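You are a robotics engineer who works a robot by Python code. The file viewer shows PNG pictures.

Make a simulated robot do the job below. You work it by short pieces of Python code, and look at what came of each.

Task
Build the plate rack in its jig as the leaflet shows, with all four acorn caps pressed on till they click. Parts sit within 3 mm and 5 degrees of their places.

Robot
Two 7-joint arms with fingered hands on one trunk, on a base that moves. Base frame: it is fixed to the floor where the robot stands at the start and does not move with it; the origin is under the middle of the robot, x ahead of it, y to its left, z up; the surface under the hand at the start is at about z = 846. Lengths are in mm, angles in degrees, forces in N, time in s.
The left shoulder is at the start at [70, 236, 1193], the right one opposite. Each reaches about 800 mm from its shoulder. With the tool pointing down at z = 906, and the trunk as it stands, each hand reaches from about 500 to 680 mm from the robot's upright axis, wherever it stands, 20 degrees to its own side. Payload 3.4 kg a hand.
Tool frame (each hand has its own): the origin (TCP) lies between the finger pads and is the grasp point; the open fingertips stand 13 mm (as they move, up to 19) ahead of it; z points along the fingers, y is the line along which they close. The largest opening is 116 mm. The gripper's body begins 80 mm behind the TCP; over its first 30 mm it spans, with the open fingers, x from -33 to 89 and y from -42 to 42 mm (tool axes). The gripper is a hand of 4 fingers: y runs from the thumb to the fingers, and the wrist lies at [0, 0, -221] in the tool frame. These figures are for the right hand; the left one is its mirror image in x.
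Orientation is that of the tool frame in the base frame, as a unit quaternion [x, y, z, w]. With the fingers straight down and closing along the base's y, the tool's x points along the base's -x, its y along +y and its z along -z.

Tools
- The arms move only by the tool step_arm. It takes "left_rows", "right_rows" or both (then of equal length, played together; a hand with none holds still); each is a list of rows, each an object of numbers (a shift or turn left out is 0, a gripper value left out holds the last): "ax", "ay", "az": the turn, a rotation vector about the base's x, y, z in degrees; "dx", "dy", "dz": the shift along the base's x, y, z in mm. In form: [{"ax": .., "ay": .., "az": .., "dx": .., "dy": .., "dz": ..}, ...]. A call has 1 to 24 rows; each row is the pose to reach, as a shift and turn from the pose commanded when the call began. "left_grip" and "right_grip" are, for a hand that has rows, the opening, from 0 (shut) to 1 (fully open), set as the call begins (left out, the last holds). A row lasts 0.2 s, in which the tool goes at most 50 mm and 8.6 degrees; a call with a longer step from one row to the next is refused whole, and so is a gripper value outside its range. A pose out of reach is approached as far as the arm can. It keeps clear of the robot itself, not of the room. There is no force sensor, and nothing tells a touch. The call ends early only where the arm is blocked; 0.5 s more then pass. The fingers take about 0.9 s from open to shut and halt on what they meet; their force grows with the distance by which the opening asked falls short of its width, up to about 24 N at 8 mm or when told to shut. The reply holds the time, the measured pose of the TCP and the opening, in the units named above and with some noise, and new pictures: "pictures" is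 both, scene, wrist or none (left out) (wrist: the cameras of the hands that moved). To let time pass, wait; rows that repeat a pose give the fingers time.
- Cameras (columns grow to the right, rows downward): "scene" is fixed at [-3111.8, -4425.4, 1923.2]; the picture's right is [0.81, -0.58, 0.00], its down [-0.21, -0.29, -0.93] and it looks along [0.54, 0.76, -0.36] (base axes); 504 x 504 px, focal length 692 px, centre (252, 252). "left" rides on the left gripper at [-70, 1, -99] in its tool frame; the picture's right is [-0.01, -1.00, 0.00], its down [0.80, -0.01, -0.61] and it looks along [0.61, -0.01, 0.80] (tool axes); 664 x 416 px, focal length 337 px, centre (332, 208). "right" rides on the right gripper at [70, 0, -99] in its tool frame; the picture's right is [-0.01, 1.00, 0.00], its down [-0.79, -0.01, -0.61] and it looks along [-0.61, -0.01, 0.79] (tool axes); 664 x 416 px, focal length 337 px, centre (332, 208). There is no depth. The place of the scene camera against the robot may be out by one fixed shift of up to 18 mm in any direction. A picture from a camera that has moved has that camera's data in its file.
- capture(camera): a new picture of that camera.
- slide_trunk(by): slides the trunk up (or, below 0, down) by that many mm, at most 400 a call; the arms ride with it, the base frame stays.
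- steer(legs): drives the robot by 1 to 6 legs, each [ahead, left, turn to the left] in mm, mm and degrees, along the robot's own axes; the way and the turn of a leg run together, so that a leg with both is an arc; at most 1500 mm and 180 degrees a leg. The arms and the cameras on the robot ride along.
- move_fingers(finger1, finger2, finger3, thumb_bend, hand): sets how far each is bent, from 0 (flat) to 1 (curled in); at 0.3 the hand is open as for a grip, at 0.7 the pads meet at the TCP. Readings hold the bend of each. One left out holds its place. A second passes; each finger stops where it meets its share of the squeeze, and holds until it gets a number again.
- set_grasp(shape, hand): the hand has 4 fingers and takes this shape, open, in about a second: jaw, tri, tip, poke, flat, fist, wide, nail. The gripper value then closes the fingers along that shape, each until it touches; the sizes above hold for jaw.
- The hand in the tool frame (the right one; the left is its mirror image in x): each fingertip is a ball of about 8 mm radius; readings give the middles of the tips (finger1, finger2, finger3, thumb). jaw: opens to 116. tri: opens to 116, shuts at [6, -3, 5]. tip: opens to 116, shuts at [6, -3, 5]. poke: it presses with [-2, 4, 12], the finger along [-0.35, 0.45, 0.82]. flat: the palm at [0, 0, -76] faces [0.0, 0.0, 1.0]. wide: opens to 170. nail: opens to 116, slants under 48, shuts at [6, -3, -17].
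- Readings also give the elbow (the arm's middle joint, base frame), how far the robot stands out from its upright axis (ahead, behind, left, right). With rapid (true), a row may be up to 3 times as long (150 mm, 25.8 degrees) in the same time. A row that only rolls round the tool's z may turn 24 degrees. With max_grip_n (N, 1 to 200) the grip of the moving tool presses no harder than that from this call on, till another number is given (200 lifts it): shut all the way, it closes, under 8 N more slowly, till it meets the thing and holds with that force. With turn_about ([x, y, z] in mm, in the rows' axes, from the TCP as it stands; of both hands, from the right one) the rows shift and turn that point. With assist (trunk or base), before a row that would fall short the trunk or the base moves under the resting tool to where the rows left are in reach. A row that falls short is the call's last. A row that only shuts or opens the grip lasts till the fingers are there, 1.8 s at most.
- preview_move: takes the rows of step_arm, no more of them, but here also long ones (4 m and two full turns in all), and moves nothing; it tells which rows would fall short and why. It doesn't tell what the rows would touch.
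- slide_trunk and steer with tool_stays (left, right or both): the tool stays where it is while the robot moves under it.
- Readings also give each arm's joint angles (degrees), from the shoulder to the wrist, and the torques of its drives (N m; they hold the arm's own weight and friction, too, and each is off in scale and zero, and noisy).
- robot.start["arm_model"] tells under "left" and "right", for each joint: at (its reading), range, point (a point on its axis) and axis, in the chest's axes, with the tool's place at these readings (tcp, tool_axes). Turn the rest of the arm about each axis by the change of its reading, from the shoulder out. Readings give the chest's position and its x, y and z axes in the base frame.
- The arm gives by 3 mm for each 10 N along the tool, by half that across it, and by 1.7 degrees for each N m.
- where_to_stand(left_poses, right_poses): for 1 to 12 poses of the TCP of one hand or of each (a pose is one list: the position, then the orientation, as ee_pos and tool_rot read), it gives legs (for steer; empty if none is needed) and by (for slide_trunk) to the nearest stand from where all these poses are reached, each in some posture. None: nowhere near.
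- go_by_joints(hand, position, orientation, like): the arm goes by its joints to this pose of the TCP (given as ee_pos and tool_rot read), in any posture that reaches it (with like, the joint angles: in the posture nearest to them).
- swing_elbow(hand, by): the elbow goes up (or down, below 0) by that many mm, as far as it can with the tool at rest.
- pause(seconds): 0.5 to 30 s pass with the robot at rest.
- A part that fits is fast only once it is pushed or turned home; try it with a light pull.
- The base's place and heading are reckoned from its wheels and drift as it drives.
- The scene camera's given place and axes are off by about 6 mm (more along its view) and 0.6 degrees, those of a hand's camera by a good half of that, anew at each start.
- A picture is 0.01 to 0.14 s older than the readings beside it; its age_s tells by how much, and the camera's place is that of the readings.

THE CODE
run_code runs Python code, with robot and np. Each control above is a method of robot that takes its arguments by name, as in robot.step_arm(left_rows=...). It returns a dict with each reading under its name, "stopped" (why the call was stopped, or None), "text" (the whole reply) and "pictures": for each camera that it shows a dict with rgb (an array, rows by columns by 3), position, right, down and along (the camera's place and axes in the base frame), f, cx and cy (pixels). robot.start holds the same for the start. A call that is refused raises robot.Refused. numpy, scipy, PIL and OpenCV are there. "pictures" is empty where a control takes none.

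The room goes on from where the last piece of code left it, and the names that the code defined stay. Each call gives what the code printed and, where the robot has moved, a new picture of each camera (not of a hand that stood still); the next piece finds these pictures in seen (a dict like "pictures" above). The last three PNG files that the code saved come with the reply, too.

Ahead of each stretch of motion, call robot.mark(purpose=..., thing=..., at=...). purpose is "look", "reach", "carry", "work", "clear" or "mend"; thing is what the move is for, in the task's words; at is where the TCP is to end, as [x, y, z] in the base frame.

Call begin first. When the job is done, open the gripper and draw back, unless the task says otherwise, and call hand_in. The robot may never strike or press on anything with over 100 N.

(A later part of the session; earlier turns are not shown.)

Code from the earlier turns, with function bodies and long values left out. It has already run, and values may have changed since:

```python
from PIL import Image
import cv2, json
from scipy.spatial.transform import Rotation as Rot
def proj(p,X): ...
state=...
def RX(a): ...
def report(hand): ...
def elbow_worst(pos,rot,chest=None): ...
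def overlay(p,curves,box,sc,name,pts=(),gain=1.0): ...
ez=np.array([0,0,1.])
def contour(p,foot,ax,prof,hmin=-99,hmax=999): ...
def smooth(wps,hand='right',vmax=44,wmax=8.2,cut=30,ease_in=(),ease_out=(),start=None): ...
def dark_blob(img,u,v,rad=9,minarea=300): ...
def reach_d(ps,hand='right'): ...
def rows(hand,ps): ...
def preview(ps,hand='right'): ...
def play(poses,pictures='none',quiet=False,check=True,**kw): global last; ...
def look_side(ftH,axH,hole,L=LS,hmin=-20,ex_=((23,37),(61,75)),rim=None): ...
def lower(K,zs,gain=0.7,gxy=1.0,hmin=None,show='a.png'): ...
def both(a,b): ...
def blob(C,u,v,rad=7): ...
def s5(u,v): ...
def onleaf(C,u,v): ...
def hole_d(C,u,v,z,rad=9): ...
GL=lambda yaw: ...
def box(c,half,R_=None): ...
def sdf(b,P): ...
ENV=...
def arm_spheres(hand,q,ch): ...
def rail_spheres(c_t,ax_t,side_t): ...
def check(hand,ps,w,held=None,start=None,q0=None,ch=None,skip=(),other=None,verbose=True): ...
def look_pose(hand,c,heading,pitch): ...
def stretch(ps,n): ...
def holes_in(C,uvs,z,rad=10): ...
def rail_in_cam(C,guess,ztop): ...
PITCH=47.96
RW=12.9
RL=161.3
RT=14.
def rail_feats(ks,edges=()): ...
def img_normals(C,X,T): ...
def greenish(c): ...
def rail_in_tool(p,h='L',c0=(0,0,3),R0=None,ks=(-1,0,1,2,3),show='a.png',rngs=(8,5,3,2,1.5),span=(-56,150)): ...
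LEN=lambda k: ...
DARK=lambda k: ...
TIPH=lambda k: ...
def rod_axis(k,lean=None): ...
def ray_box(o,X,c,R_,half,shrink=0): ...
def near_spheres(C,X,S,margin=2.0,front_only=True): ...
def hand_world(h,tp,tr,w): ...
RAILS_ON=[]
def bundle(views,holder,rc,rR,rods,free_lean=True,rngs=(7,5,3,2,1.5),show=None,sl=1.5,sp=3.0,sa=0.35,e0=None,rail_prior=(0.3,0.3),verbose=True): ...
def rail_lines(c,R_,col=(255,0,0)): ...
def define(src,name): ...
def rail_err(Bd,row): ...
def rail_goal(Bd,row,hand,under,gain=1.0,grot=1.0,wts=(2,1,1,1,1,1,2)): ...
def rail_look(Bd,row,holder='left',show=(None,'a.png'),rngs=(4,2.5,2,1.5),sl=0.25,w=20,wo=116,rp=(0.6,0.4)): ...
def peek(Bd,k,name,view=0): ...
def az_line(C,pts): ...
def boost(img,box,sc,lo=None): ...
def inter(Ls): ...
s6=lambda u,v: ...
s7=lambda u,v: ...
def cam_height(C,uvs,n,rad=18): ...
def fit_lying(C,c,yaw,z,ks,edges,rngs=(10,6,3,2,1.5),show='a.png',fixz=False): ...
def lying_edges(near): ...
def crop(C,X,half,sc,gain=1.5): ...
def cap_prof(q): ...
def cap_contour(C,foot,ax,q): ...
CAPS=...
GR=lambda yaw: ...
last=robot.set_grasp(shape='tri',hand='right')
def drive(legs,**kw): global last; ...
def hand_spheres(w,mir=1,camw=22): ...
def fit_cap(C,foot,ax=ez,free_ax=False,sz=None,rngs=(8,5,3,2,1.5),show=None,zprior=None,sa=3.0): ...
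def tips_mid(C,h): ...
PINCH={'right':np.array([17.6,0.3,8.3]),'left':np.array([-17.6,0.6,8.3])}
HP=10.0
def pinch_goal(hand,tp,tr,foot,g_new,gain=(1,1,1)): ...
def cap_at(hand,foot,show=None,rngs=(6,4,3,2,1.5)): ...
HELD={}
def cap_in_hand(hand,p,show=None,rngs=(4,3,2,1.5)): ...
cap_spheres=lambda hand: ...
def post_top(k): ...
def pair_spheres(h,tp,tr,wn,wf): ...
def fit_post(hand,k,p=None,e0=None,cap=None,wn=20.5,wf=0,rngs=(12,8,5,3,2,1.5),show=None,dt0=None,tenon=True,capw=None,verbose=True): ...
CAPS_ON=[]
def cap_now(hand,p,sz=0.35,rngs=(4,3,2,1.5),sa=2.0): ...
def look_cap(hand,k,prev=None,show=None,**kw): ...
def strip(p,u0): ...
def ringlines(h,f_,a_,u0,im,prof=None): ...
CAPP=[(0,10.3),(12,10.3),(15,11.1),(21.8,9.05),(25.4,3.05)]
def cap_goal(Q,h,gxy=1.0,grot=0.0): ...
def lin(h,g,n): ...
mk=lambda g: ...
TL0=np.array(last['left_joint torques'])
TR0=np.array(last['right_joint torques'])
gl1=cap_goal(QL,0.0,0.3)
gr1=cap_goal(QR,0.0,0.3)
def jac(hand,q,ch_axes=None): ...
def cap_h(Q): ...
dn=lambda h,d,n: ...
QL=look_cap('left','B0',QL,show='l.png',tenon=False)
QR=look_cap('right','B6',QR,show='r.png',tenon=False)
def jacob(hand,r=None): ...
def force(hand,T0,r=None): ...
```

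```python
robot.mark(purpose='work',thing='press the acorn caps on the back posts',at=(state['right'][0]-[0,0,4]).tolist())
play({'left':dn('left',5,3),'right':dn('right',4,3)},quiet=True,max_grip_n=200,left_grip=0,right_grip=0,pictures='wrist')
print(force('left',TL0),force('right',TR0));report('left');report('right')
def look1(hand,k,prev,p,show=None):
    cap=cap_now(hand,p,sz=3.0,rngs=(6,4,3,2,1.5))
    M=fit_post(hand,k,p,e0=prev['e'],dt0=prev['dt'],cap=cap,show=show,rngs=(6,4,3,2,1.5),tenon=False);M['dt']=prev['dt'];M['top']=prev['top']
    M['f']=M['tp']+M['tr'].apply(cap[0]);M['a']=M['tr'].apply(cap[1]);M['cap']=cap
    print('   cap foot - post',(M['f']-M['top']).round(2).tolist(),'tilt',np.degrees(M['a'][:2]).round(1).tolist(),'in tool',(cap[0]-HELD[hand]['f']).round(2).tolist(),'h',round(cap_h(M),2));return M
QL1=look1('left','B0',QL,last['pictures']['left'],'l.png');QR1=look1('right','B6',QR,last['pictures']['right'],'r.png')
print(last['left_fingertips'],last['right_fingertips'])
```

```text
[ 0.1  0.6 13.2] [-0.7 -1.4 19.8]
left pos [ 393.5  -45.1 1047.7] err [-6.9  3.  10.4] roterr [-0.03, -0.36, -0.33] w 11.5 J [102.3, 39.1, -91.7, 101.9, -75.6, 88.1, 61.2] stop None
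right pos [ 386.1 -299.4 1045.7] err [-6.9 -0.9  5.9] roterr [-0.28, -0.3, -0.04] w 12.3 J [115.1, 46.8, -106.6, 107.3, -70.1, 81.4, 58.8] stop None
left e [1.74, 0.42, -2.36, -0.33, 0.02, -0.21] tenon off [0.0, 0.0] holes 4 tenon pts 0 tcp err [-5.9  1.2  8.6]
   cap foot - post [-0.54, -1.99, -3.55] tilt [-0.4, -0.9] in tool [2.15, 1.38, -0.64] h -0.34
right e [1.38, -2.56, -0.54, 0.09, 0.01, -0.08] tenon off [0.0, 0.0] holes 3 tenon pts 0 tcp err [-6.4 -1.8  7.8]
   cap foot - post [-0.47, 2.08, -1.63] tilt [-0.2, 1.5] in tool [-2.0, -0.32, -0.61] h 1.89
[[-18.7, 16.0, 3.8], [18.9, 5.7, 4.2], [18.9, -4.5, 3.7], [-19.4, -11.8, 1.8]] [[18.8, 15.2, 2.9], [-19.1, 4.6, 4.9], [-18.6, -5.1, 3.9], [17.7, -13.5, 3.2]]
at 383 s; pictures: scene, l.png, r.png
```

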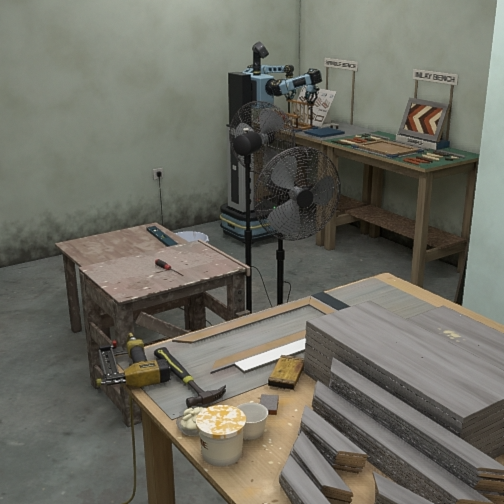

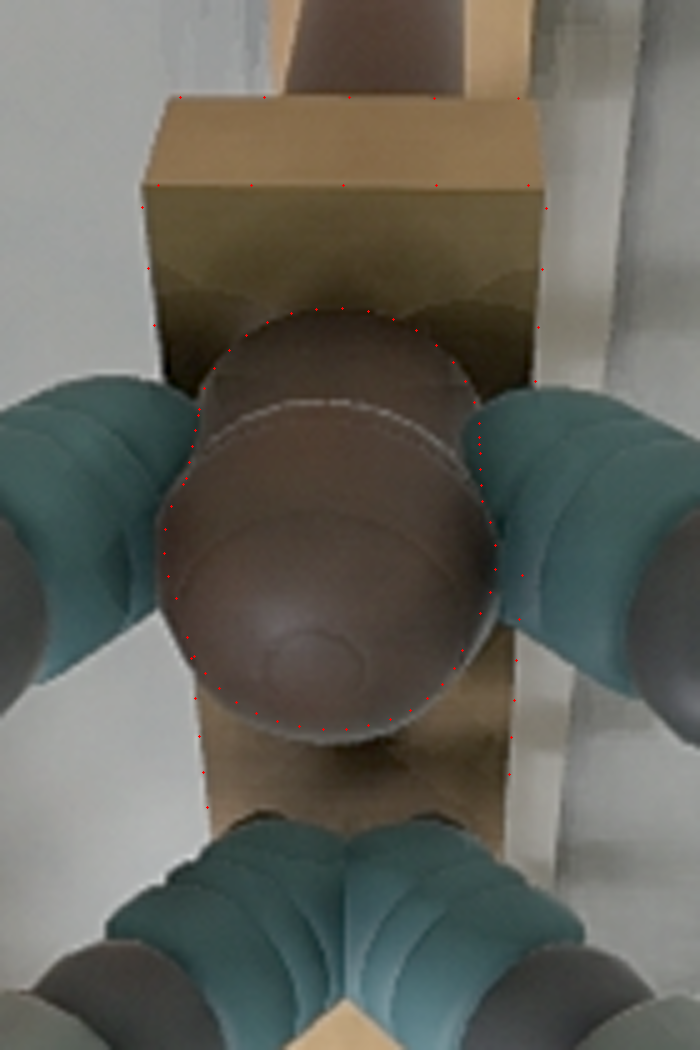

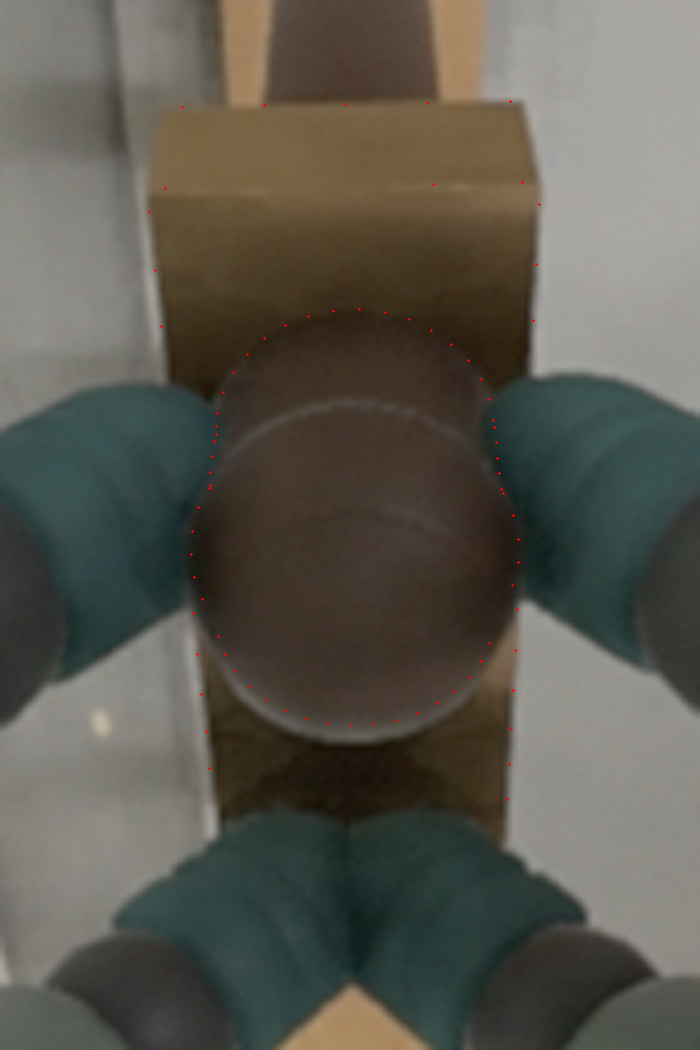

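```python
PL=state['left'];PR=state['right'];IM0={h:last['pictures'][h] for h in ('left','right')}
robot.mark(purpose='work',thing='light pull on the back acorn caps',at=(state['right'][0]+[0,0,9]).tolist())
play({'left':dn('left',-8,4),'right':dn('right',-9,4)},quiet=True,pictures='wrist')
print(force('left',TL0),force('right',TR0));report('left');report('right')
QL2=look1('left','B0',QL,last['pictures']['left'],'l.png');QR2=look1('right','B6',QR,last['pictures']['right'],'r.png')
Image.fromarray(np.vstack([np.hstack([IM0[h]['rgb'],last['pictures'][h]['rgb']]) for h in ('left','right')])).save('both.png')
```

```text
[-0.   0.8 -1.9] [-0.6 -2.  -0.7]
left pos [ 394.5  -46.9 1048.9] err [-5.9  1.2  3.6] roterr [-0.27, 0.2, -0.44] w 11.4 J [102.6, 39.1, -91.3, 102.0, -75.0, 88.4, 61.5] stop None
right pos [ 388.5 -299.4 1050.3] err [-4.5 -0.9  1.5] roterr [-0.11, 0.03, -0.18] w 12.2 J [115.4, 47.3, -106.1, 107.6, -69.5, 81.8, 58.8] stop None
left e [0.96, 2.06, -3.65, -0.3, -0.01, -0.17] tenon off [0.0, 0.0] holes 4 tenon pts 0 tcp err [-5.8  1.1  1.9]
   cap foot - post [-0.23, -1.57, -2.59] tilt [-0.1, -0.5] in tool [1.46, 1.13, -0.38] h -0.13
right e [0.3, 0.15, -0.86, 0.07, 0.05, -0.01] tenon off [0.0, 0.0] holes 3 tenon pts 0 tcp err [-6.4 -1.8 -0. ]
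   cap foot - post [-0.53, 1.72, -0.89] tilt [-0.4, 0.7] in tool [-1.49, -0.38, -0.31] h 1.87
at 384 s; pictures: scene, l.png, r.png, both.png
```

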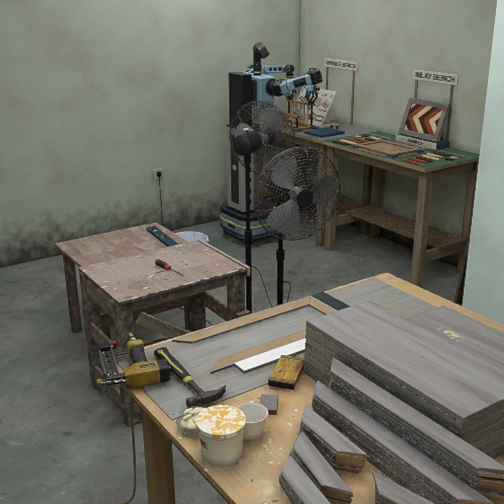

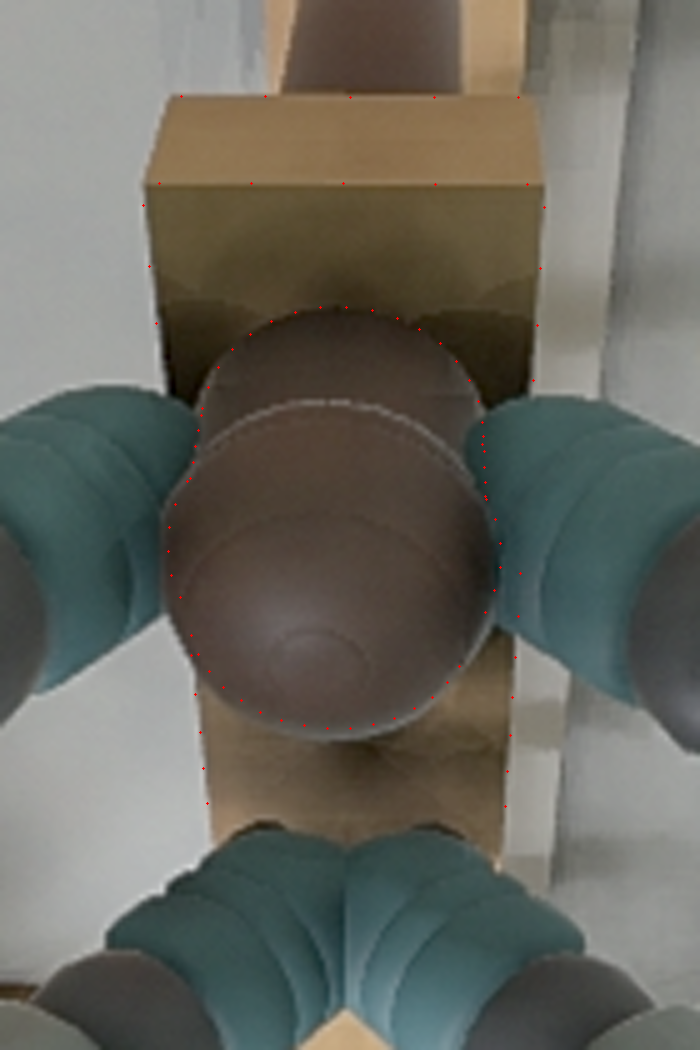

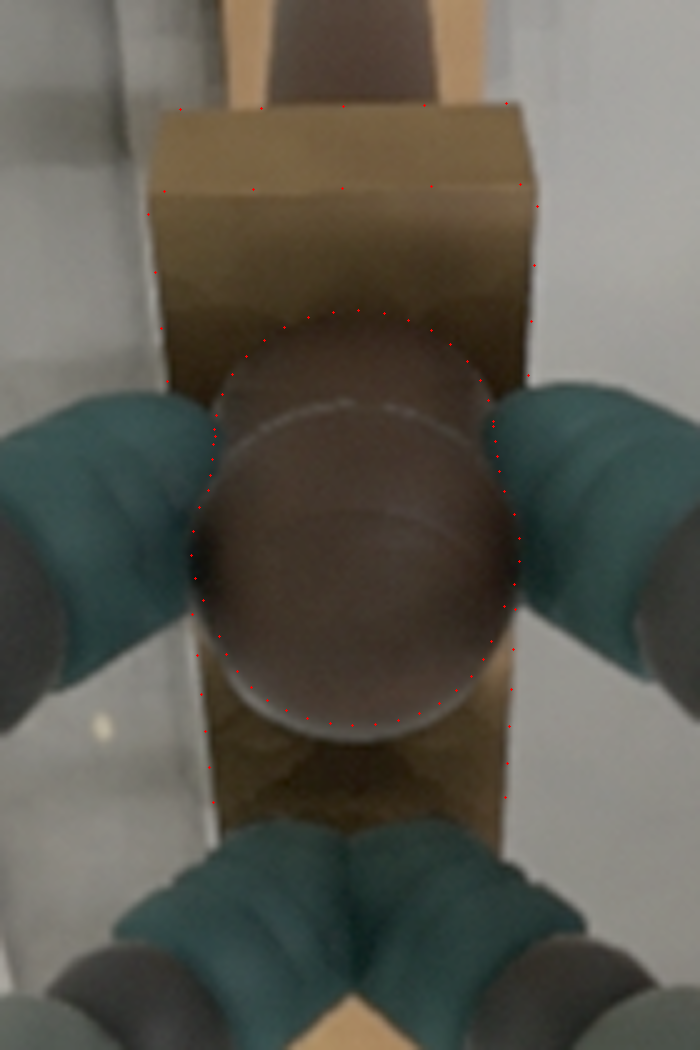

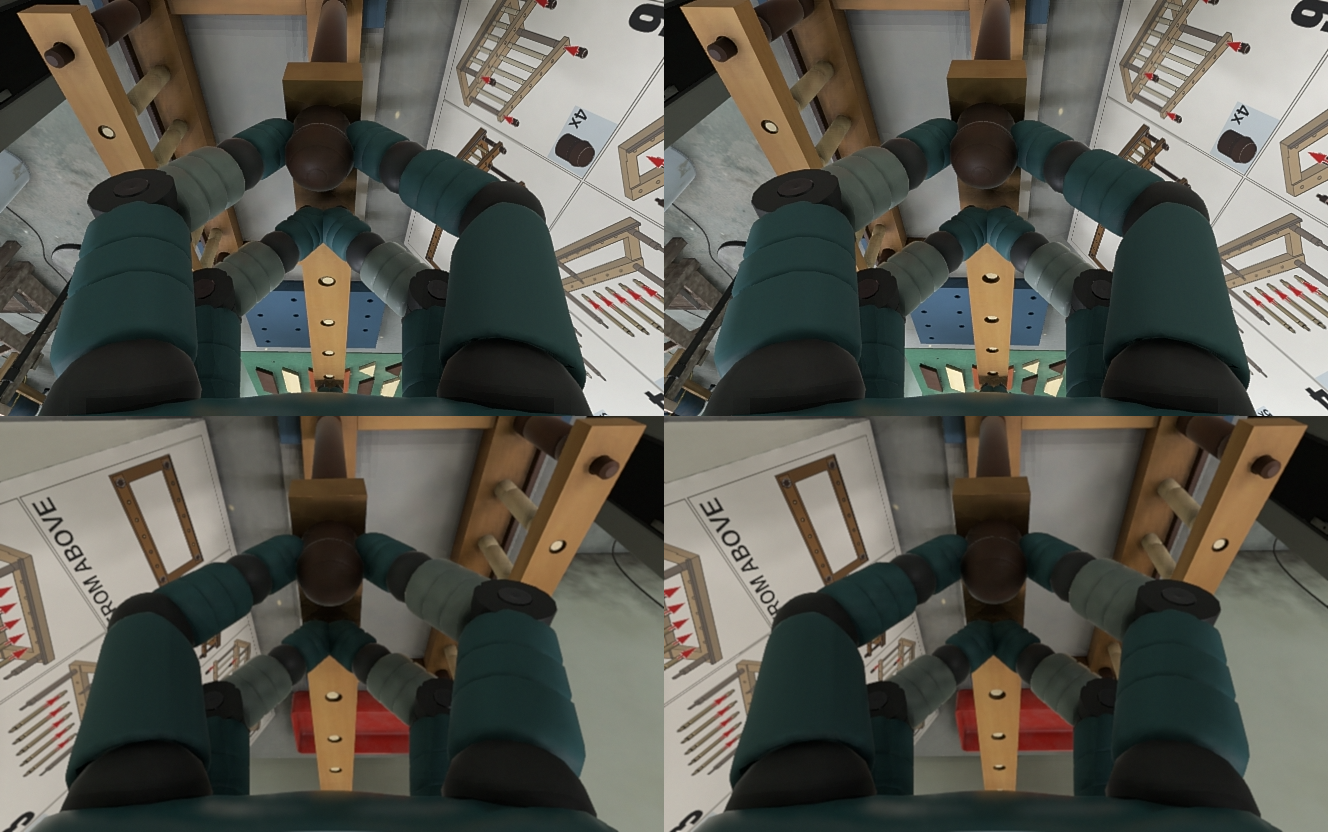

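```python
rows_=[]
for h,box in (('left',(300,255,360,375)),('right',(305,255,365,375))):
    for P in (IM0[h],last['pictures'][h]):
        rows_.append(np.array(Image.fromarray(P['rgb']).crop(box).resize((360,720),Image.BICUBIC)))
Image.fromarray(np.hstack(rows_)).save('both.png')
# the front rail's tenon as a fixed reference
for h,Qa,Qb,k in (('left',QL1,QL2,'F0'),('right',QR1,QR2,'F6')):
    for Q in (Qa,Qb):
        X=post_top(k);Xh=RAILS_ON[0][0]+RAILS_ON[0][1].apply([(-2 if k=='F0' else 2)*PITCH,0,0.3]);u=proj(Q['C'],Xh);b=dark_blob(255-Q['C']['rgb'][...,::-1],u[0],u[1],12,minarea=30)
        print(h,u.round(2),None if b is None else np.round(b[:2]-u,2),'px per mm z',(proj(Q['C'],Xh-[0,0,1])-u).round(2))
```

```text
left [101.8 130.9] [6.3 1.4] px per mm z [ 0.8 -0.9]
left [103.2 128.3] [ 3.8 -1.4] px per mm z [ 0.8 -0.9]
right [559.6 129. ] [-3.1  0.5] px per mm z [-0.8 -0.8]
right [557.2 126.3] [-2.1  1.7] px per mm z [-0.8 -0.8]
at 384 s; pictures: both.png
```

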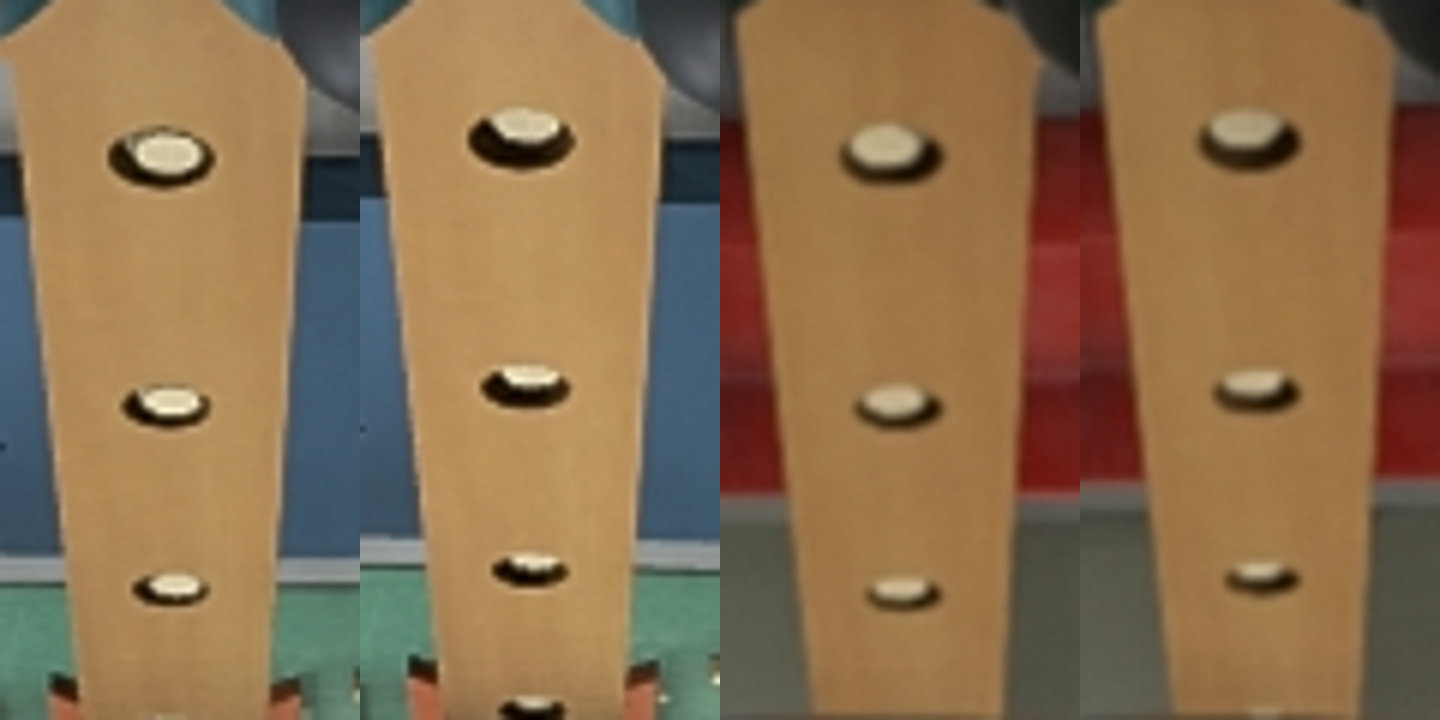

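```python
robot.mark(purpose='work',thing='press the back acorn caps and posts home',at=(state['right'][0]-[0,0,8]).tolist())
play({'left':dn('left',11,4),'right':dn('right',8.5,4)},quiet=True,pictures='wrist')
print(force('left',TL0),force('right',TR0));report('left');report('right')
IM2={h:last['pictures'][h] for h in ('left','right')}
QL3=look1('left','B0',QL,last['pictures']['left'],'l.png');QR3=look1('right','B6',QR,last['pictures']['right'],'r.png')
rows_=[]
for h,box in (('left',(300,255,360,375)),('right',(305,255,365,375))):
    for P in (IM0[h],last['pictures'][h]):
        rows_.append(np.array(Image.fromarray(P['rgb']).crop(box).resize((360,720),Image.BICUBIC)))
Image.fromarray(np.hstack(rows_)).save('both.png')
```

```text
[-0.1  2.2 15.7] [-0.2 -1.4 15.9]
left pos [ 396.2  -45.8 1045.8] err [-4.2  2.3 11.5] roterr [-0.03, -0.21, -0.42] w 12.1 J [102.0, 38.8, -91.7, 101.4, -75.9, 88.0, 61.1] stop None
right pos [ 386.9 -299.1 1047.2] err [-6.1 -0.6  6.9] roterr [-0.35, -0.21, -0.12] w 12.2 J [114.9, 47.1, -106.3, 107.4, -70.1, 81.5, 58.8] stop None
left e [-0.94, 0.92, -2.68, -0.32, 0.01, 0.21] tenon off [0.0, 0.0] holes 4 tenon pts 0 tcp err [-5.9  1.2 10.5]
   cap foot - post [-0.35, -2.7, -4.61] tilt [-0.2, -1.0] in tool [2.85, 1.06, -0.58] h -0.43
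right e [0.71, 0.08, -0.16, 0.04, 0.01, 0.46] tenon off [0.0, 0.0] holes 3 tenon pts 0 tcp err [-6.8 -1.5  7. ]
   cap foot - post [-1.05, 2.58, -2.1] tilt [0.1, 1.0] in tool [-2.15, 0.06, -0.49] h 2.03
at 385 s; pictures: scene, left, l.png, r.png, both.png
```

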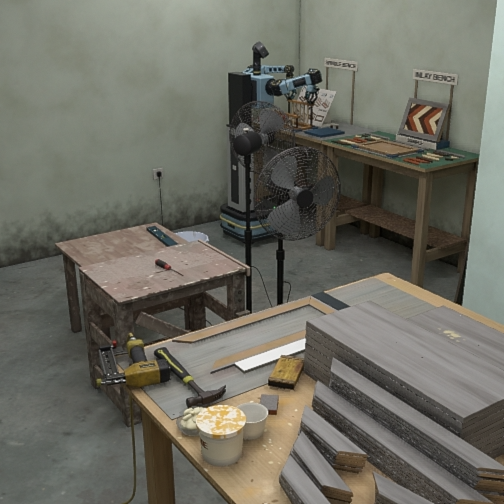

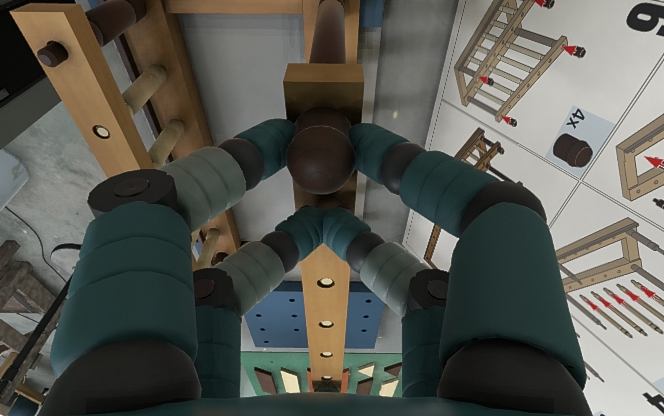

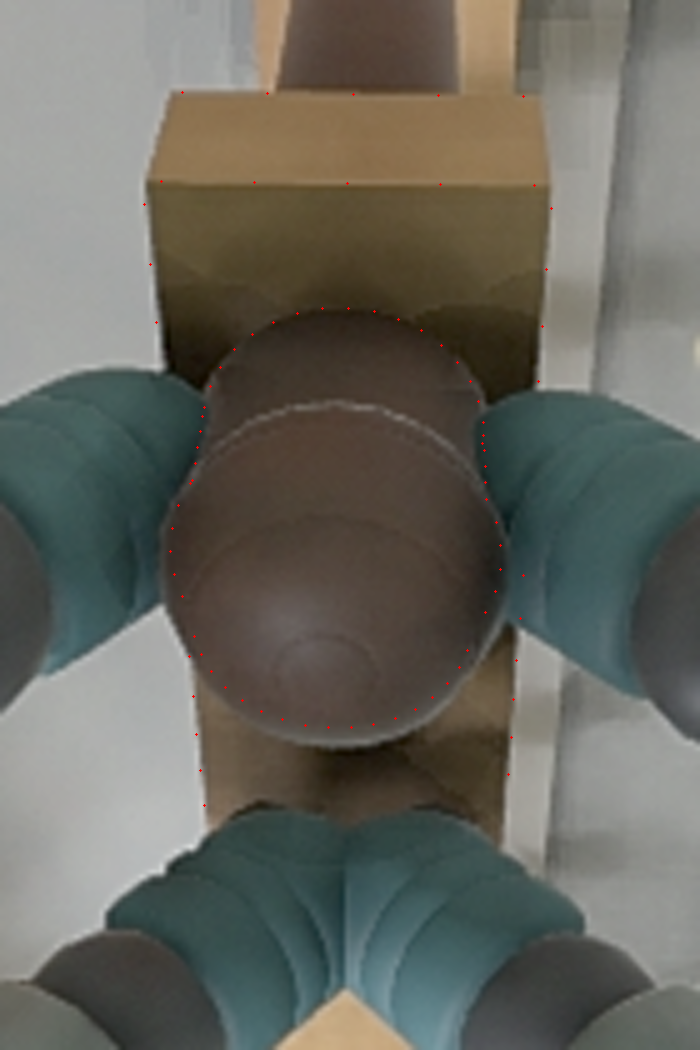

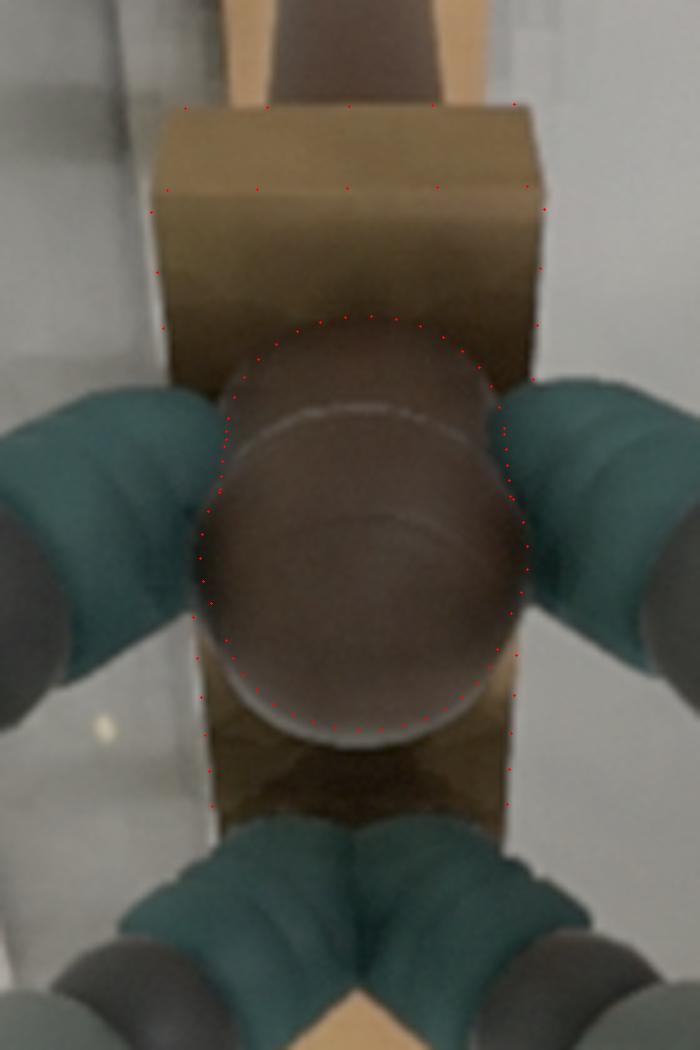

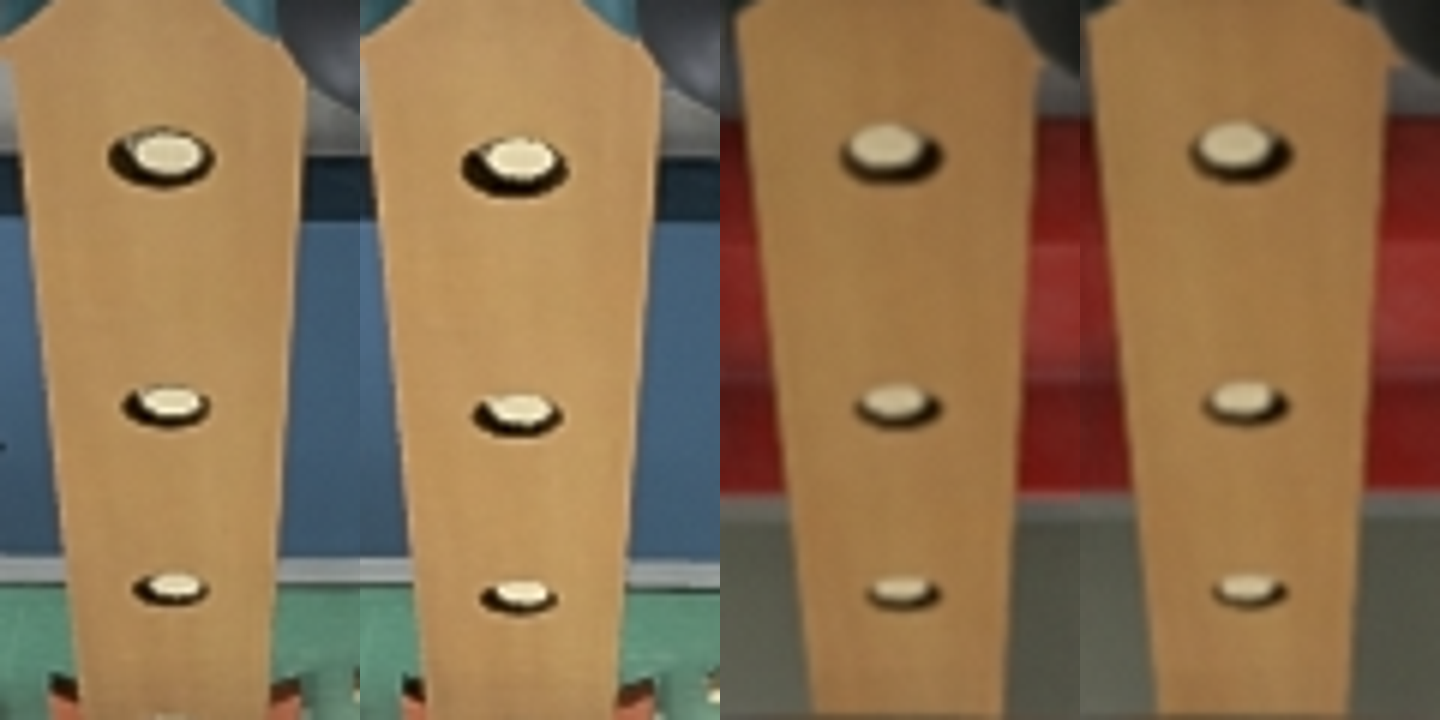

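```python
print(ENV);print(CAPS,RL,RW,RT,PITCH,[post_top(k) for k in ('F0','F6','B0','B6')],last['trunk travel left (down, up)'],last['chest position'])
```

```text
{'leaflet': (array([ 566.5, -110.1,  971.6]), array([  4. , 212. , 150.9]), Rotation.from_matrix(array([[ 0.9,  0. ,  0.5],
                            [-0. ,  1. , -0. ],
                            [-0.5, -0. ,  0.9]]))), 'foot': (array([ 585., -111.,  840.]), array([ 97., 210.,   4.]), Rotation.from_matrix(array([[ 1.,  0.,  0.],
                            [-0.,  1., -0.],
                            [-0.,  0.,  1.]]))), 'strut': (array([ 632., -115.,  950.]), array([ 38., 140., 110.]), Rotation.from_matrix(array([[ 1.,  0.,  0.],
                            [-0.,  1., -0.],
                            [-0.,  0.,  1.]]))), 'table': (array([ 480., -200.,  818.]), array([285., 463.,  20.]), Rotation.from_matrix(array([[ 1.,  0.,  0.],
                            [-0.,  1., -0.],
                            [-0.,  0.,  1.]]))), 'tray': (array([342., 108., 852.]), array([120.,  70.,  14.]), Rotation.from_matrix(array([[ 1.,  0.,  0.],
                            [-0.,  1., -0.],
                            [-0.,  0.,  1.]]))), 'frame': (array([ 320., -172.,  855.]), array([ 92., 166.,  11.]), Rotation.from_matrix(array([[ 1.,  0.,  0.],
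                            [-0.,  1., -0.],
                            [-0.,  0.,  1.]]))), 'stand': (array([ 350., -512.,  848.]), array([115. , 100. ,  10.5]), Rotation.from_matrix(array([[ 1.,  0.,  0.],
                            [-0.,  1., -0.],
                            [-0.,  0.,  1.]]))), 'wallL': (array([ 330.,  384., 1200.]), array([1500.,   50., 1200.]), Rotation.from_matrix(array([[ 1.,  0.,  0.],
                            [-0.,  1., -0.],
                            [-0.,  0.,  1.]]))), 'wallB': (array([ 828.,  150., 1200.]), array([  50., 1500., 1200.]), Rotation.from_matrix(array([[ 1.,  0.,  0.],
                            [-0.,  1., -0.],
                            [-0.,  0.,  1.]]))), 'sign1': (array([ 763.,  -45., 1100.]), array([  9.,  10., 270.]), Rotation.from_matrix(array([[ 1.,  0.,  0.],
                            [-0.,  1., -0.],
                            [-0.,  0.,  1.]]))), 'sign2': (array([ 754., -374., 1100.]), array([  9.,  10., 270.]), Rotation.from_matrix(array([[ 1.,  0.,  0.],
                            [-0.,  1., -0.],
                            [-0.,  0.,  1.]]))), 'sign': (array([ 755., -210., 1400.]), array([ 12., 230.,  60.]), Rotation.from_matrix(array([[ 1.,  0.,  0.],
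                            [-0.,  1., -0.],
                            [-0.,  0.,  1.]]))), 'railF': (array([ 250.1, -170. ,  947. ]), array([ 12.9, 161.3,   7. ]), Rotation.from_matrix(array([[ 1.,  0.,  0.],
                            [-0.,  1., -0.],
                            [-0.,  0.,  1.]]))), 'railB': (array([ 390.1, -173.8, 1023. ]), array([ 12.9, 161.3,   7. ]), Rotation.from_matrix(array([[ 1.,  0.,  0.],
                            [-0.,  1., -0.],
                            [-0.,  0.,  1.]]))), 'capa': (array([ 536.7, -385.2,  850.3]), array([11. , 11. , 12.3]), Rotation.from_matrix(array([[1., 0., 0.],
                            [0., 1., 0.],
                            [0., 0., 1.]]))), 'capb': (array([ 549.6, -435.9,  850.3]), array([11. , 11. , 12.3]), Rotation.from_matrix(array([[1., 0., 0.],
                            [0., 1., 0.],
                            [0., 0., 1.]])))}
{'4': array([656.7, 154.8, 839.7]), 'c': array([ 661.9, -379.2,  838.9]), 'a': array([ 536.7, -385.2,  838. ]), 'b': array([ 549.6, -435.9,  838. ])} 161.3 12.9 14.0 47.96 [array([253.7, -26.1, 954.4]), array([ 246. , -313.8,  954.4]), array([ 393.3,  -29.2, 1030.1]), array([ 386.2, -316.9, 1030.1])] [-700.0, 240.0] [-60.8, -148.4, 1193.5]
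at 385 s; pictures: none, as the robot has not moved
```

```python
for k in ('B0','B6'):
    if k not in CAPS_ON: (CAPS_ON.append if isinstance(CAPS_ON,list) else CAPS_ON.add)(k)
    ENV['cap'+k]=(post_top(k)+[0,0,12.7],np.array([11.1,11.1,12.7]),Rot.identity())
DT=80
pv,gv=look_pose('left',[335,140,1046],-78,22);print(pv,gv.apply([0,0,1]),elbow_worst(pv+[0,0,DT],gv),elbow_worst(pv,gv,np.array(last['chest position'])-[0,0,DT]))
pl,gl0=state['left'];pr,gr0=state['right']
ga=RX(7)*GR(90);pa=CAPS['a']+[0,0,HP+34]-ga.apply(PINCH['right'])+[4,2,-2];print(pa)
L=smooth([(pl+[0,0,50],gl0),(pv+[0,0,DT],gv)],hand='left',ease_in=(8,20),ease_out=(18,8))
Rr=smooth([(pr+[0,0,50],gr0),(np.array([440,-372,1080.]),ga),(pa+[-15,-6,DT+25],ga),(pa+[0,0,DT],ga)],hand='right',ease_in=(8,20),ease_out=(18,8))
sl=(pl+[-6,1,10.5],gl0);sr=(pr+[-6,-1,7],gr0)
check('left',L[2:],44,start=L[1],skip=('capB0','B0'));print([elbow_worst(*x)[0].round() for x in L]);check('right',Rr[2:],44,start=Rr[1]);print(reach_d(Rr),reach_d(L,'left'))
ch2=np.array(last['chest position'])-[0,0,DT]
check('right',[(pa,ga)],36,start=Rr[-1],ch=ch2);check('left',[(pv,gv)],44,start=L[-1],ch=ch2)
print(len(L),len(Rr),preview(L,'left'),preview(Rr,'right'))
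```

```text
[357.3  33.1 996.2] [ 0.1 -0.5 -0.9] (array([ 112. ,  342.5, 1217.1]), np.float64(339.6188035823244)) (array([ 112. ,  342.5, 1137.1]), np.float64(339.61880358232446))
[ 541.  -366.6  890.4]
left 6 rows; ik err 0.0 q [98.0, 73.0, -85.0, 120.0, -66.0, 74.0, 59.0] 
   [(('arm', 'wallL'), (-55.3, [357, 33, 1076])), (('hand', 'railB'), (22.8, [399, -45, 1069])), (('hand', 'B1'), (36.2, [399, -45, 1069])), (('hand', 'B2'), (63.3, [399, -45, 1069])), (('hand', 'B3'), (104.7, [399, -45, 1069]))]
[array([ 239.,  231., 1233.]), array([ 238.,  229., 1245.]), array([ 228.,  241., 1255.]), array([ 203.,  275., 1247.]), array([ 174.,  304., 1237.]), array([ 139.,  329., 1225.]), array([ 120.,  339., 1220.]), array([ 112.,  343., 1217.])]
right 8 rows; ik err 0.0 q [98.0, 30.0, -108.0, 57.0, -70.0, 80.0, 24.0] 
   [(('hand', 'capB6'), (4.1, [395, -302, 1073])), (('hand', 'leaflet'), (15.6, [541, -367, 970])), (('hand', 'B6'), (22.1, [395, -302, 1073])), (('hand', 'railB'), (25.2, [395, -302, 1073])), (('hand', 'B5'), (37.5, [395, -302, 1073]))]
(397, 534) (340, 422)
right 1 rows; ik err 0.0 q [98.0, 30.0, -107.0, 57.0, -70.0, 80.0, 24.0] 
   [(('hand', 'capa'), (11.8, [541, -367, 890])), (('hand', 'leaflet'), (15.8, [541, -367, 962])), (('hand', 'table'), (33.3, [541, -367, 890])), (('hand', 'capb'), (37.2, [541, -367, 890])), (('hand', 'foot'), (39.0, [541, -367, 890]))]
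left 1 rows; ik err 0.0 q [100.0, 73.0, -87.0, 120.0, -66.0, 73.0, 58.0] 
   [(('arm', 'wallL'), (-55.3, [357, 33, 996])), (('hand', 'railB'), (22.1, [357, 33, 1012])), (('hand', 'capB0'), (27.7, [357, 33, 1052])), (('hand', 'B0'), (31.0, [357, 33, 996])), (('hand', 'railF'), (70.6, [357, 33, 996]))]
8 10 True True
at 385 s; pictures: scene
```

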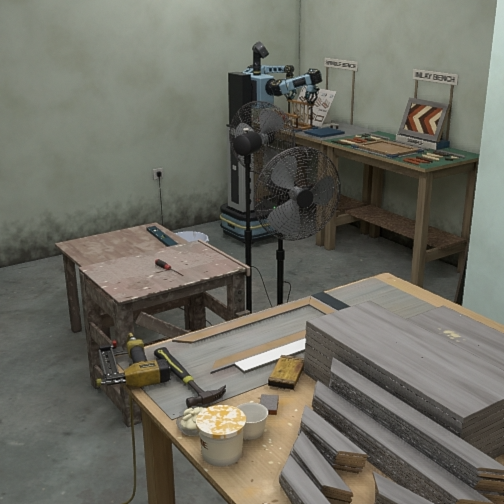

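```python
pl,gl0=state['left'];pr,gr0=state['right']
robot.mark(purpose='work',thing='press the back acorn caps from above',at=[pr[0],pr[1],1076.0])
play({'left':dn('left',-6.5,1),'right':dn('right',-5,1)},quiet=True)
up=lambda h,z,fr:[(state[h][0]+[0,0,(z-state[h][0][2])*t],state[h][1]) for t in fr]
play({'left':up('left',1074,(0,0.3,0.75,1)),'right':up('right',1076,(0,0.3,0.75,1))},quiet=True,left_grip=34/116,right_grip=34/116,pictures='wrist')
IM3={h:last['pictures'][h] for h in ('left','right')}
play({'left':[state['left']],'right':[state['right']]},left_grip=0,right_grip=0,pictures='wrist')
TL0=np.array(last['left_joint torques']);TR0=np.array(last['right_joint torques'])
print(last['left_fingertips'],last['right_fingertips'])
Image.fromarray(np.vstack([np.hstack([IM3[h]['rgb'],last['pictures'][h]['rgb']]) for h in ('left','right')])).save('both.png')
```

```text
left pos [ 397.2  -45.7 1079.1] err [-3.2  2.4  5.1] roterr [-0.27, -0.12, -0.42] w 0.0 J [104.8, 38.6, -89.1, 100.1, -72.8, 91.8, 60.9] stop None
right pos [ 388.1 -300.2 1076.4] err [-4.9 -1.7  0.4] roterr [-0.11, 0.03, -0.18] w 0.1 J [117.3, 46.8, -103.8, 105.7, -67.1, 85.3, 58.3] stop None
[[-19.2, 6.0, 3.4], [18.9, 3.0, 4.4], [19.2, -5.9, 3.9], [-19.1, -4.2, 3.1]] [[18.7, 7.6, 4.9], [-19.3, 4.3, 3.8], [-19.3, -14.3, 3.9], [18.4, -6.1, 5.1]]
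at 391 s; pictures: scene, right, left, both.png
```

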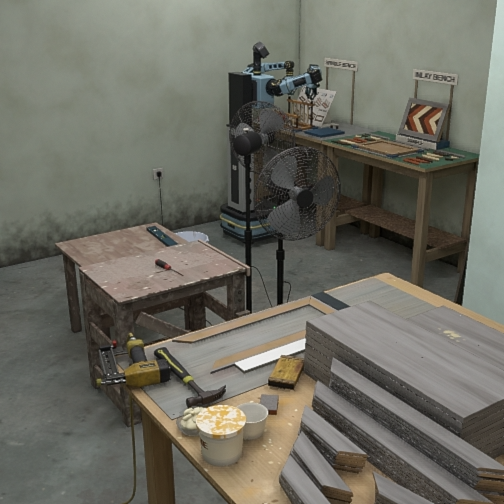

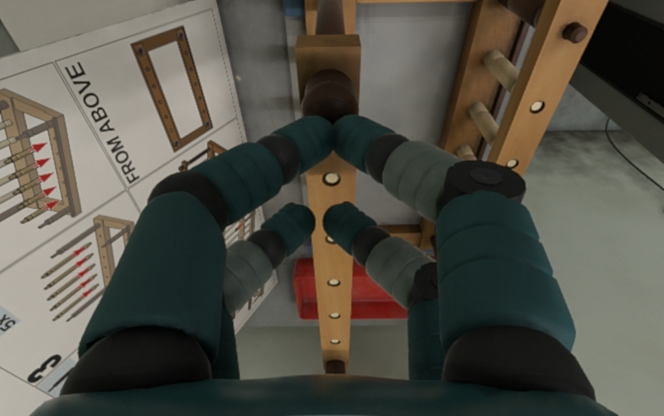

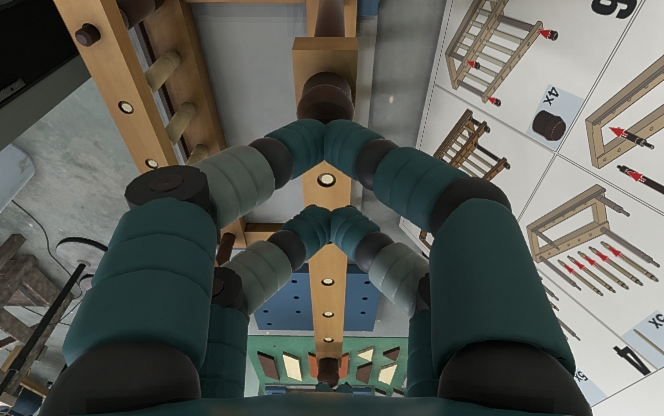

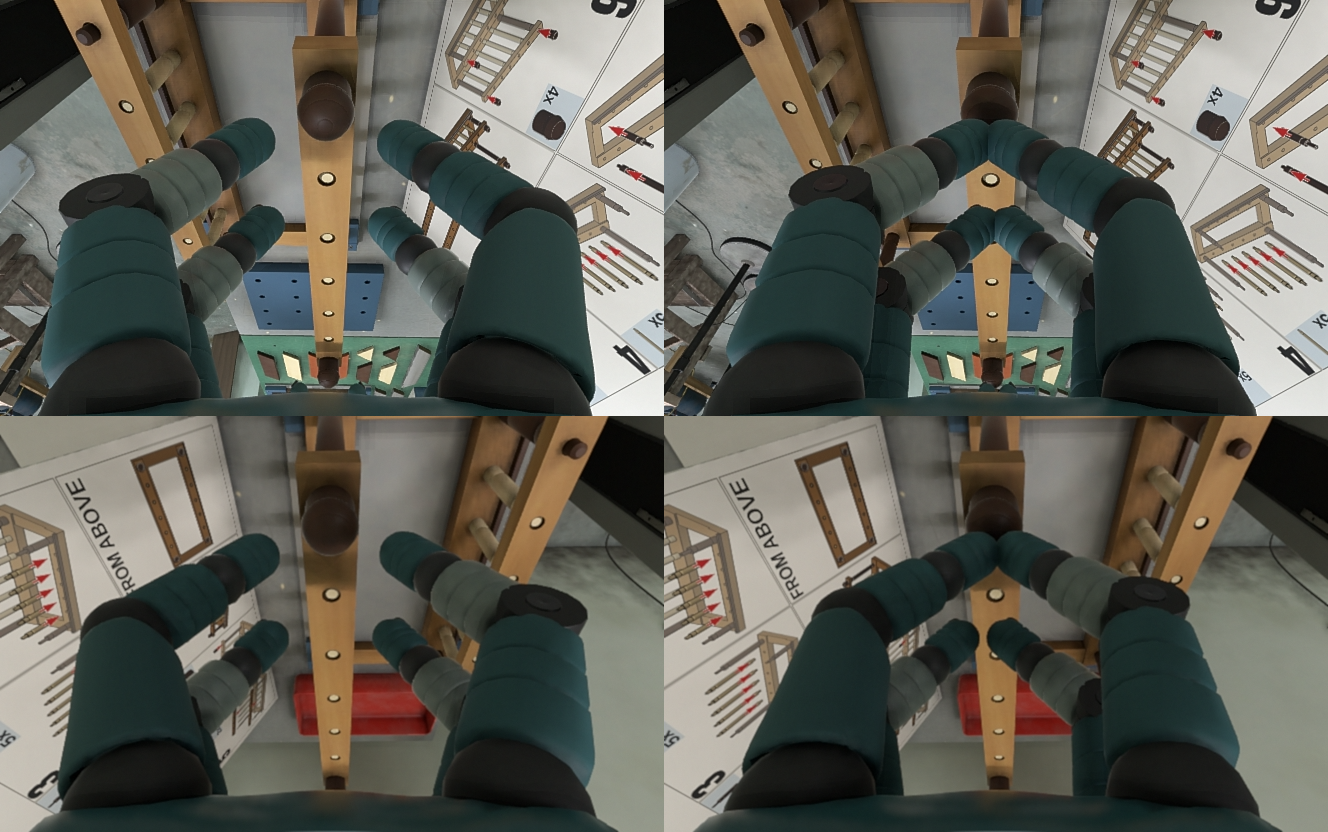

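```python
def seat(hand,k,p,wn,wf,prev=None,show=None,also=()):
    M=fit_post(hand,k,p,e0=None if prev is None else prev['e'],wn=wn,wf=wf,tenon=False,rngs=(10,7,5,3,2,1.5));C=M['C']
    for kk in (k,)+tuple(also):
        T=post_top(kk);f_,a_=fit_cap(C,T,free_ax=False,rngs=(5,3,2,1.5),show=show if kk==k else 'far_'+show)
        o=np.array(C['position']);d=f_+[0,0,10]-o;t=((T-o)[:2]@d[:2])/(d[:2]@d[:2]);print('  ',kk,'free fit',(f_-T).round(2).tolist(),'h on the axis',round((o+t*d)[2]-10-T[2],2))
    return M
ML=seat('left','B0',IM3['left'],34,34,show='l.png',also=('B6',));MR=seat('right','B6',IM3['right'],34,34,show='r.png')
for h,M in (('left',ML),('right',MR)):
    b=M['tp']+M['tr'].apply(PINCH[h]);print(h,'ball line - post top',(b-M['top']).round(2))
```

```text
left e [-1.01, 0.49, -1.04, -0.34, -0.01, 0.03] tenon off [0.0, 0.0] holes 5 tenon pts 0 tcp err [-5.6  3.2  4.3]
   B0 free fit [0.56, -0.91, 0.75] h on the axis 2.37
   B6 free fit [-0.74, -8.29, -0.82] h on the axis 2.09
right e [0.04, -0.47, -0.91, 0.21, -0.03, -0.11] tenon off [0.0, 0.0] holes 5 tenon pts 0 tcp err [-6.4 -1.6  0.8]
   B6 free fit [-0.41, 0.28, 2.7] h on the axis 3.2
left ball line - post top [ 1.2  0.8 37.6]
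right ball line - post top [-0.4  0.3 36.3]
at 391 s; pictures: l.png, far_l.png, r.png
```

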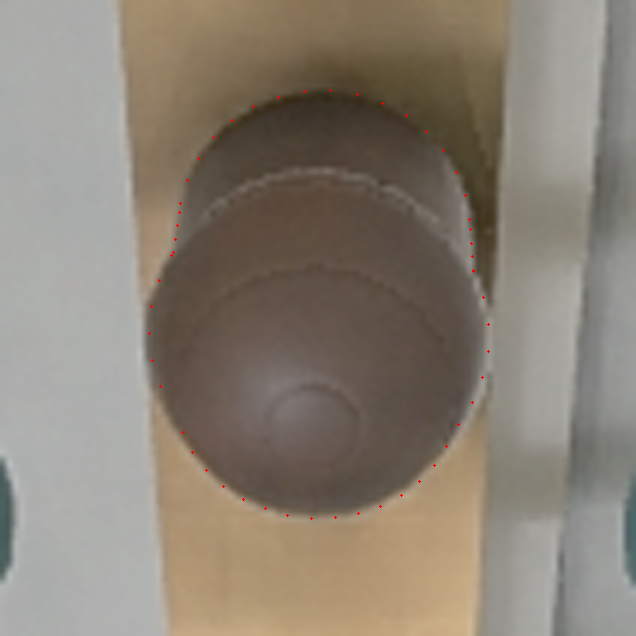

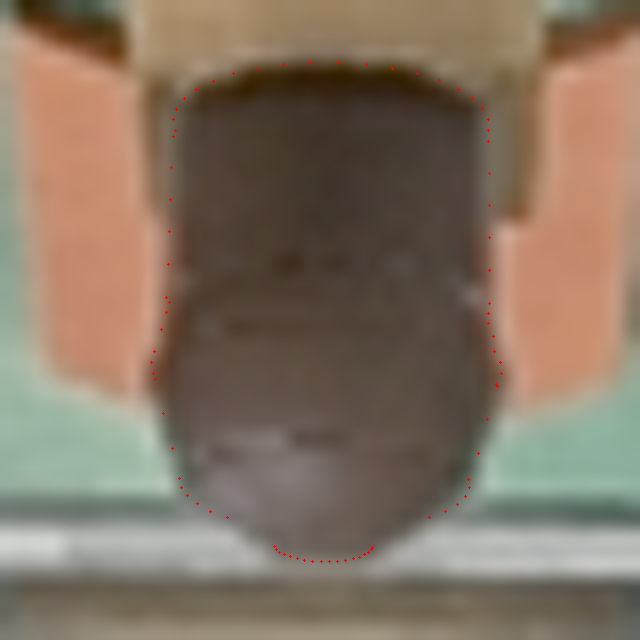

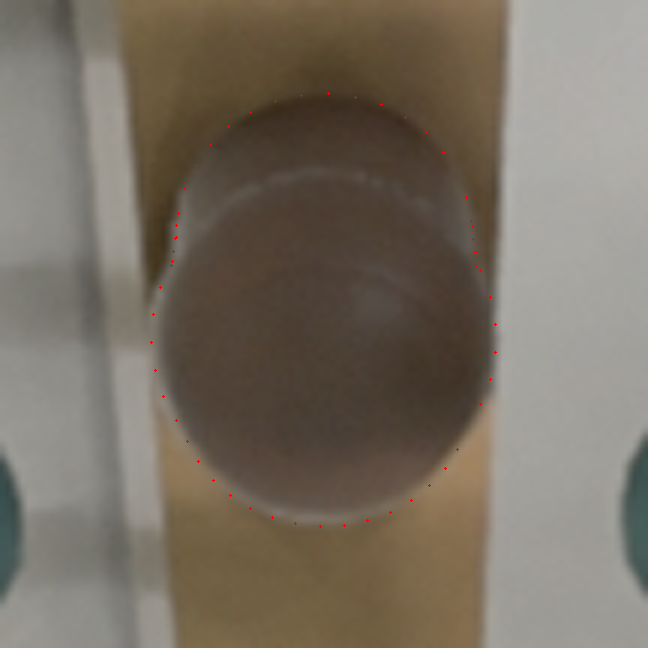

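```python
pl,gl0=state['left'];pr,gr0=state['right']
robot.mark(purpose='work',thing='press the back acorn caps till they click',at=(pr-[0,0,10.5]).tolist())
L=[(pl+[-0.7,-0.9,-z],gl0) for z in (2,4.5,7,9.5,12)];Rr=[(pr+[0.3,-0.2,-z],gr0) for z in (1.2,3.5,6,8.3,10.5)]
play({'left':L,'right':Rr},pictures='wrist')
print(force('left',TL0),force('right',TR0));print(last['left_fingertips'],last['right_fingertips'])
IM4={h:last['pictures'][h] for h in ('left','right')}
def press_view(h,k,prev):
    M=fit_post(h,k,last['pictures'][h],e0=prev['e'],wn=0,wf=0,tenon=False,rngs=(8,5,3,2,1.5));b=M['tp']+M['tr'].apply(PINCH[h]);print('   ball line - post top',(b-M['top']).round(2))
    u0=proj(M['C'],M['top']);ims=[];C=M['C'];lo=np.round(u0-[55,65]).astype(int);sc_=6;im=overlay(C,[],(*lo,lo[0]+110,lo[1]+110),sc_,None,gain=1.7)
    for a in proj(C,contour(C,M['top'],ez,CAPP)[0]): cv2.circle(im,tuple(np.round((a-lo)*sc_-.5).astype(int).tolist()),1,(255,0,0),-1)
    M['im']=im;return M
ML4=press_view('left','B0',ML);MR4=press_view('right','B6',MR);Image.fromarray(np.hstack([ML4['im'],MR4['im']])).save('both.png')
```

```text
left pos [ 395.5  -47.2 1073.6] err [-4.2  1.8 11.6] roterr [0.13, -0.37, -0.41] w 0.0 J [103.9, 38.2, -89.7, 100.0, -73.9, 91.0, 61.0] stop None
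right pos [ 387.  -299.4 1073.7] err [-6.3 -0.7  8.2] roterr [-0.44, -0.46, -0.13] w 0.1 J [117.5, 46.3, -105.4, 105.8, -67.5, 84.0, 58.3] stop None
[-0.3  0.6 15.5] [ 0.3 -1.1 19.2]
[[-19.0, 5.5, 3.6], [18.9, 3.0, 4.4], [19.2, -5.9, 3.9], [-19.1, -4.2, 3.1]] [[18.6, 9.4, 4.2], [-19.3, 1.1, 2.8], [-19.3, -11.0, 2.5], [18.4, -3.2, 3.1]]
left e [-1.01, 2.38, -1.46, -0.3, 0.03, 0.43] tenon off [0.0, 0.0] holes 5 tenon pts 0 tcp err [-5.8  2.4  9. ]
   ball line - post top [ 0.3 -0.8 30.4]
right e [2.43, -1.2, -1.62, 0.28, -0.03, 0.49] tenon off [0.0, 0.0] holes 4 tenon pts 0 tcp err [-6.1 -0.9  6.7]
   ball line - post top [ 0.4  0.8 31.7]
at 393 s; pictures: scene, right, left, both.png
```

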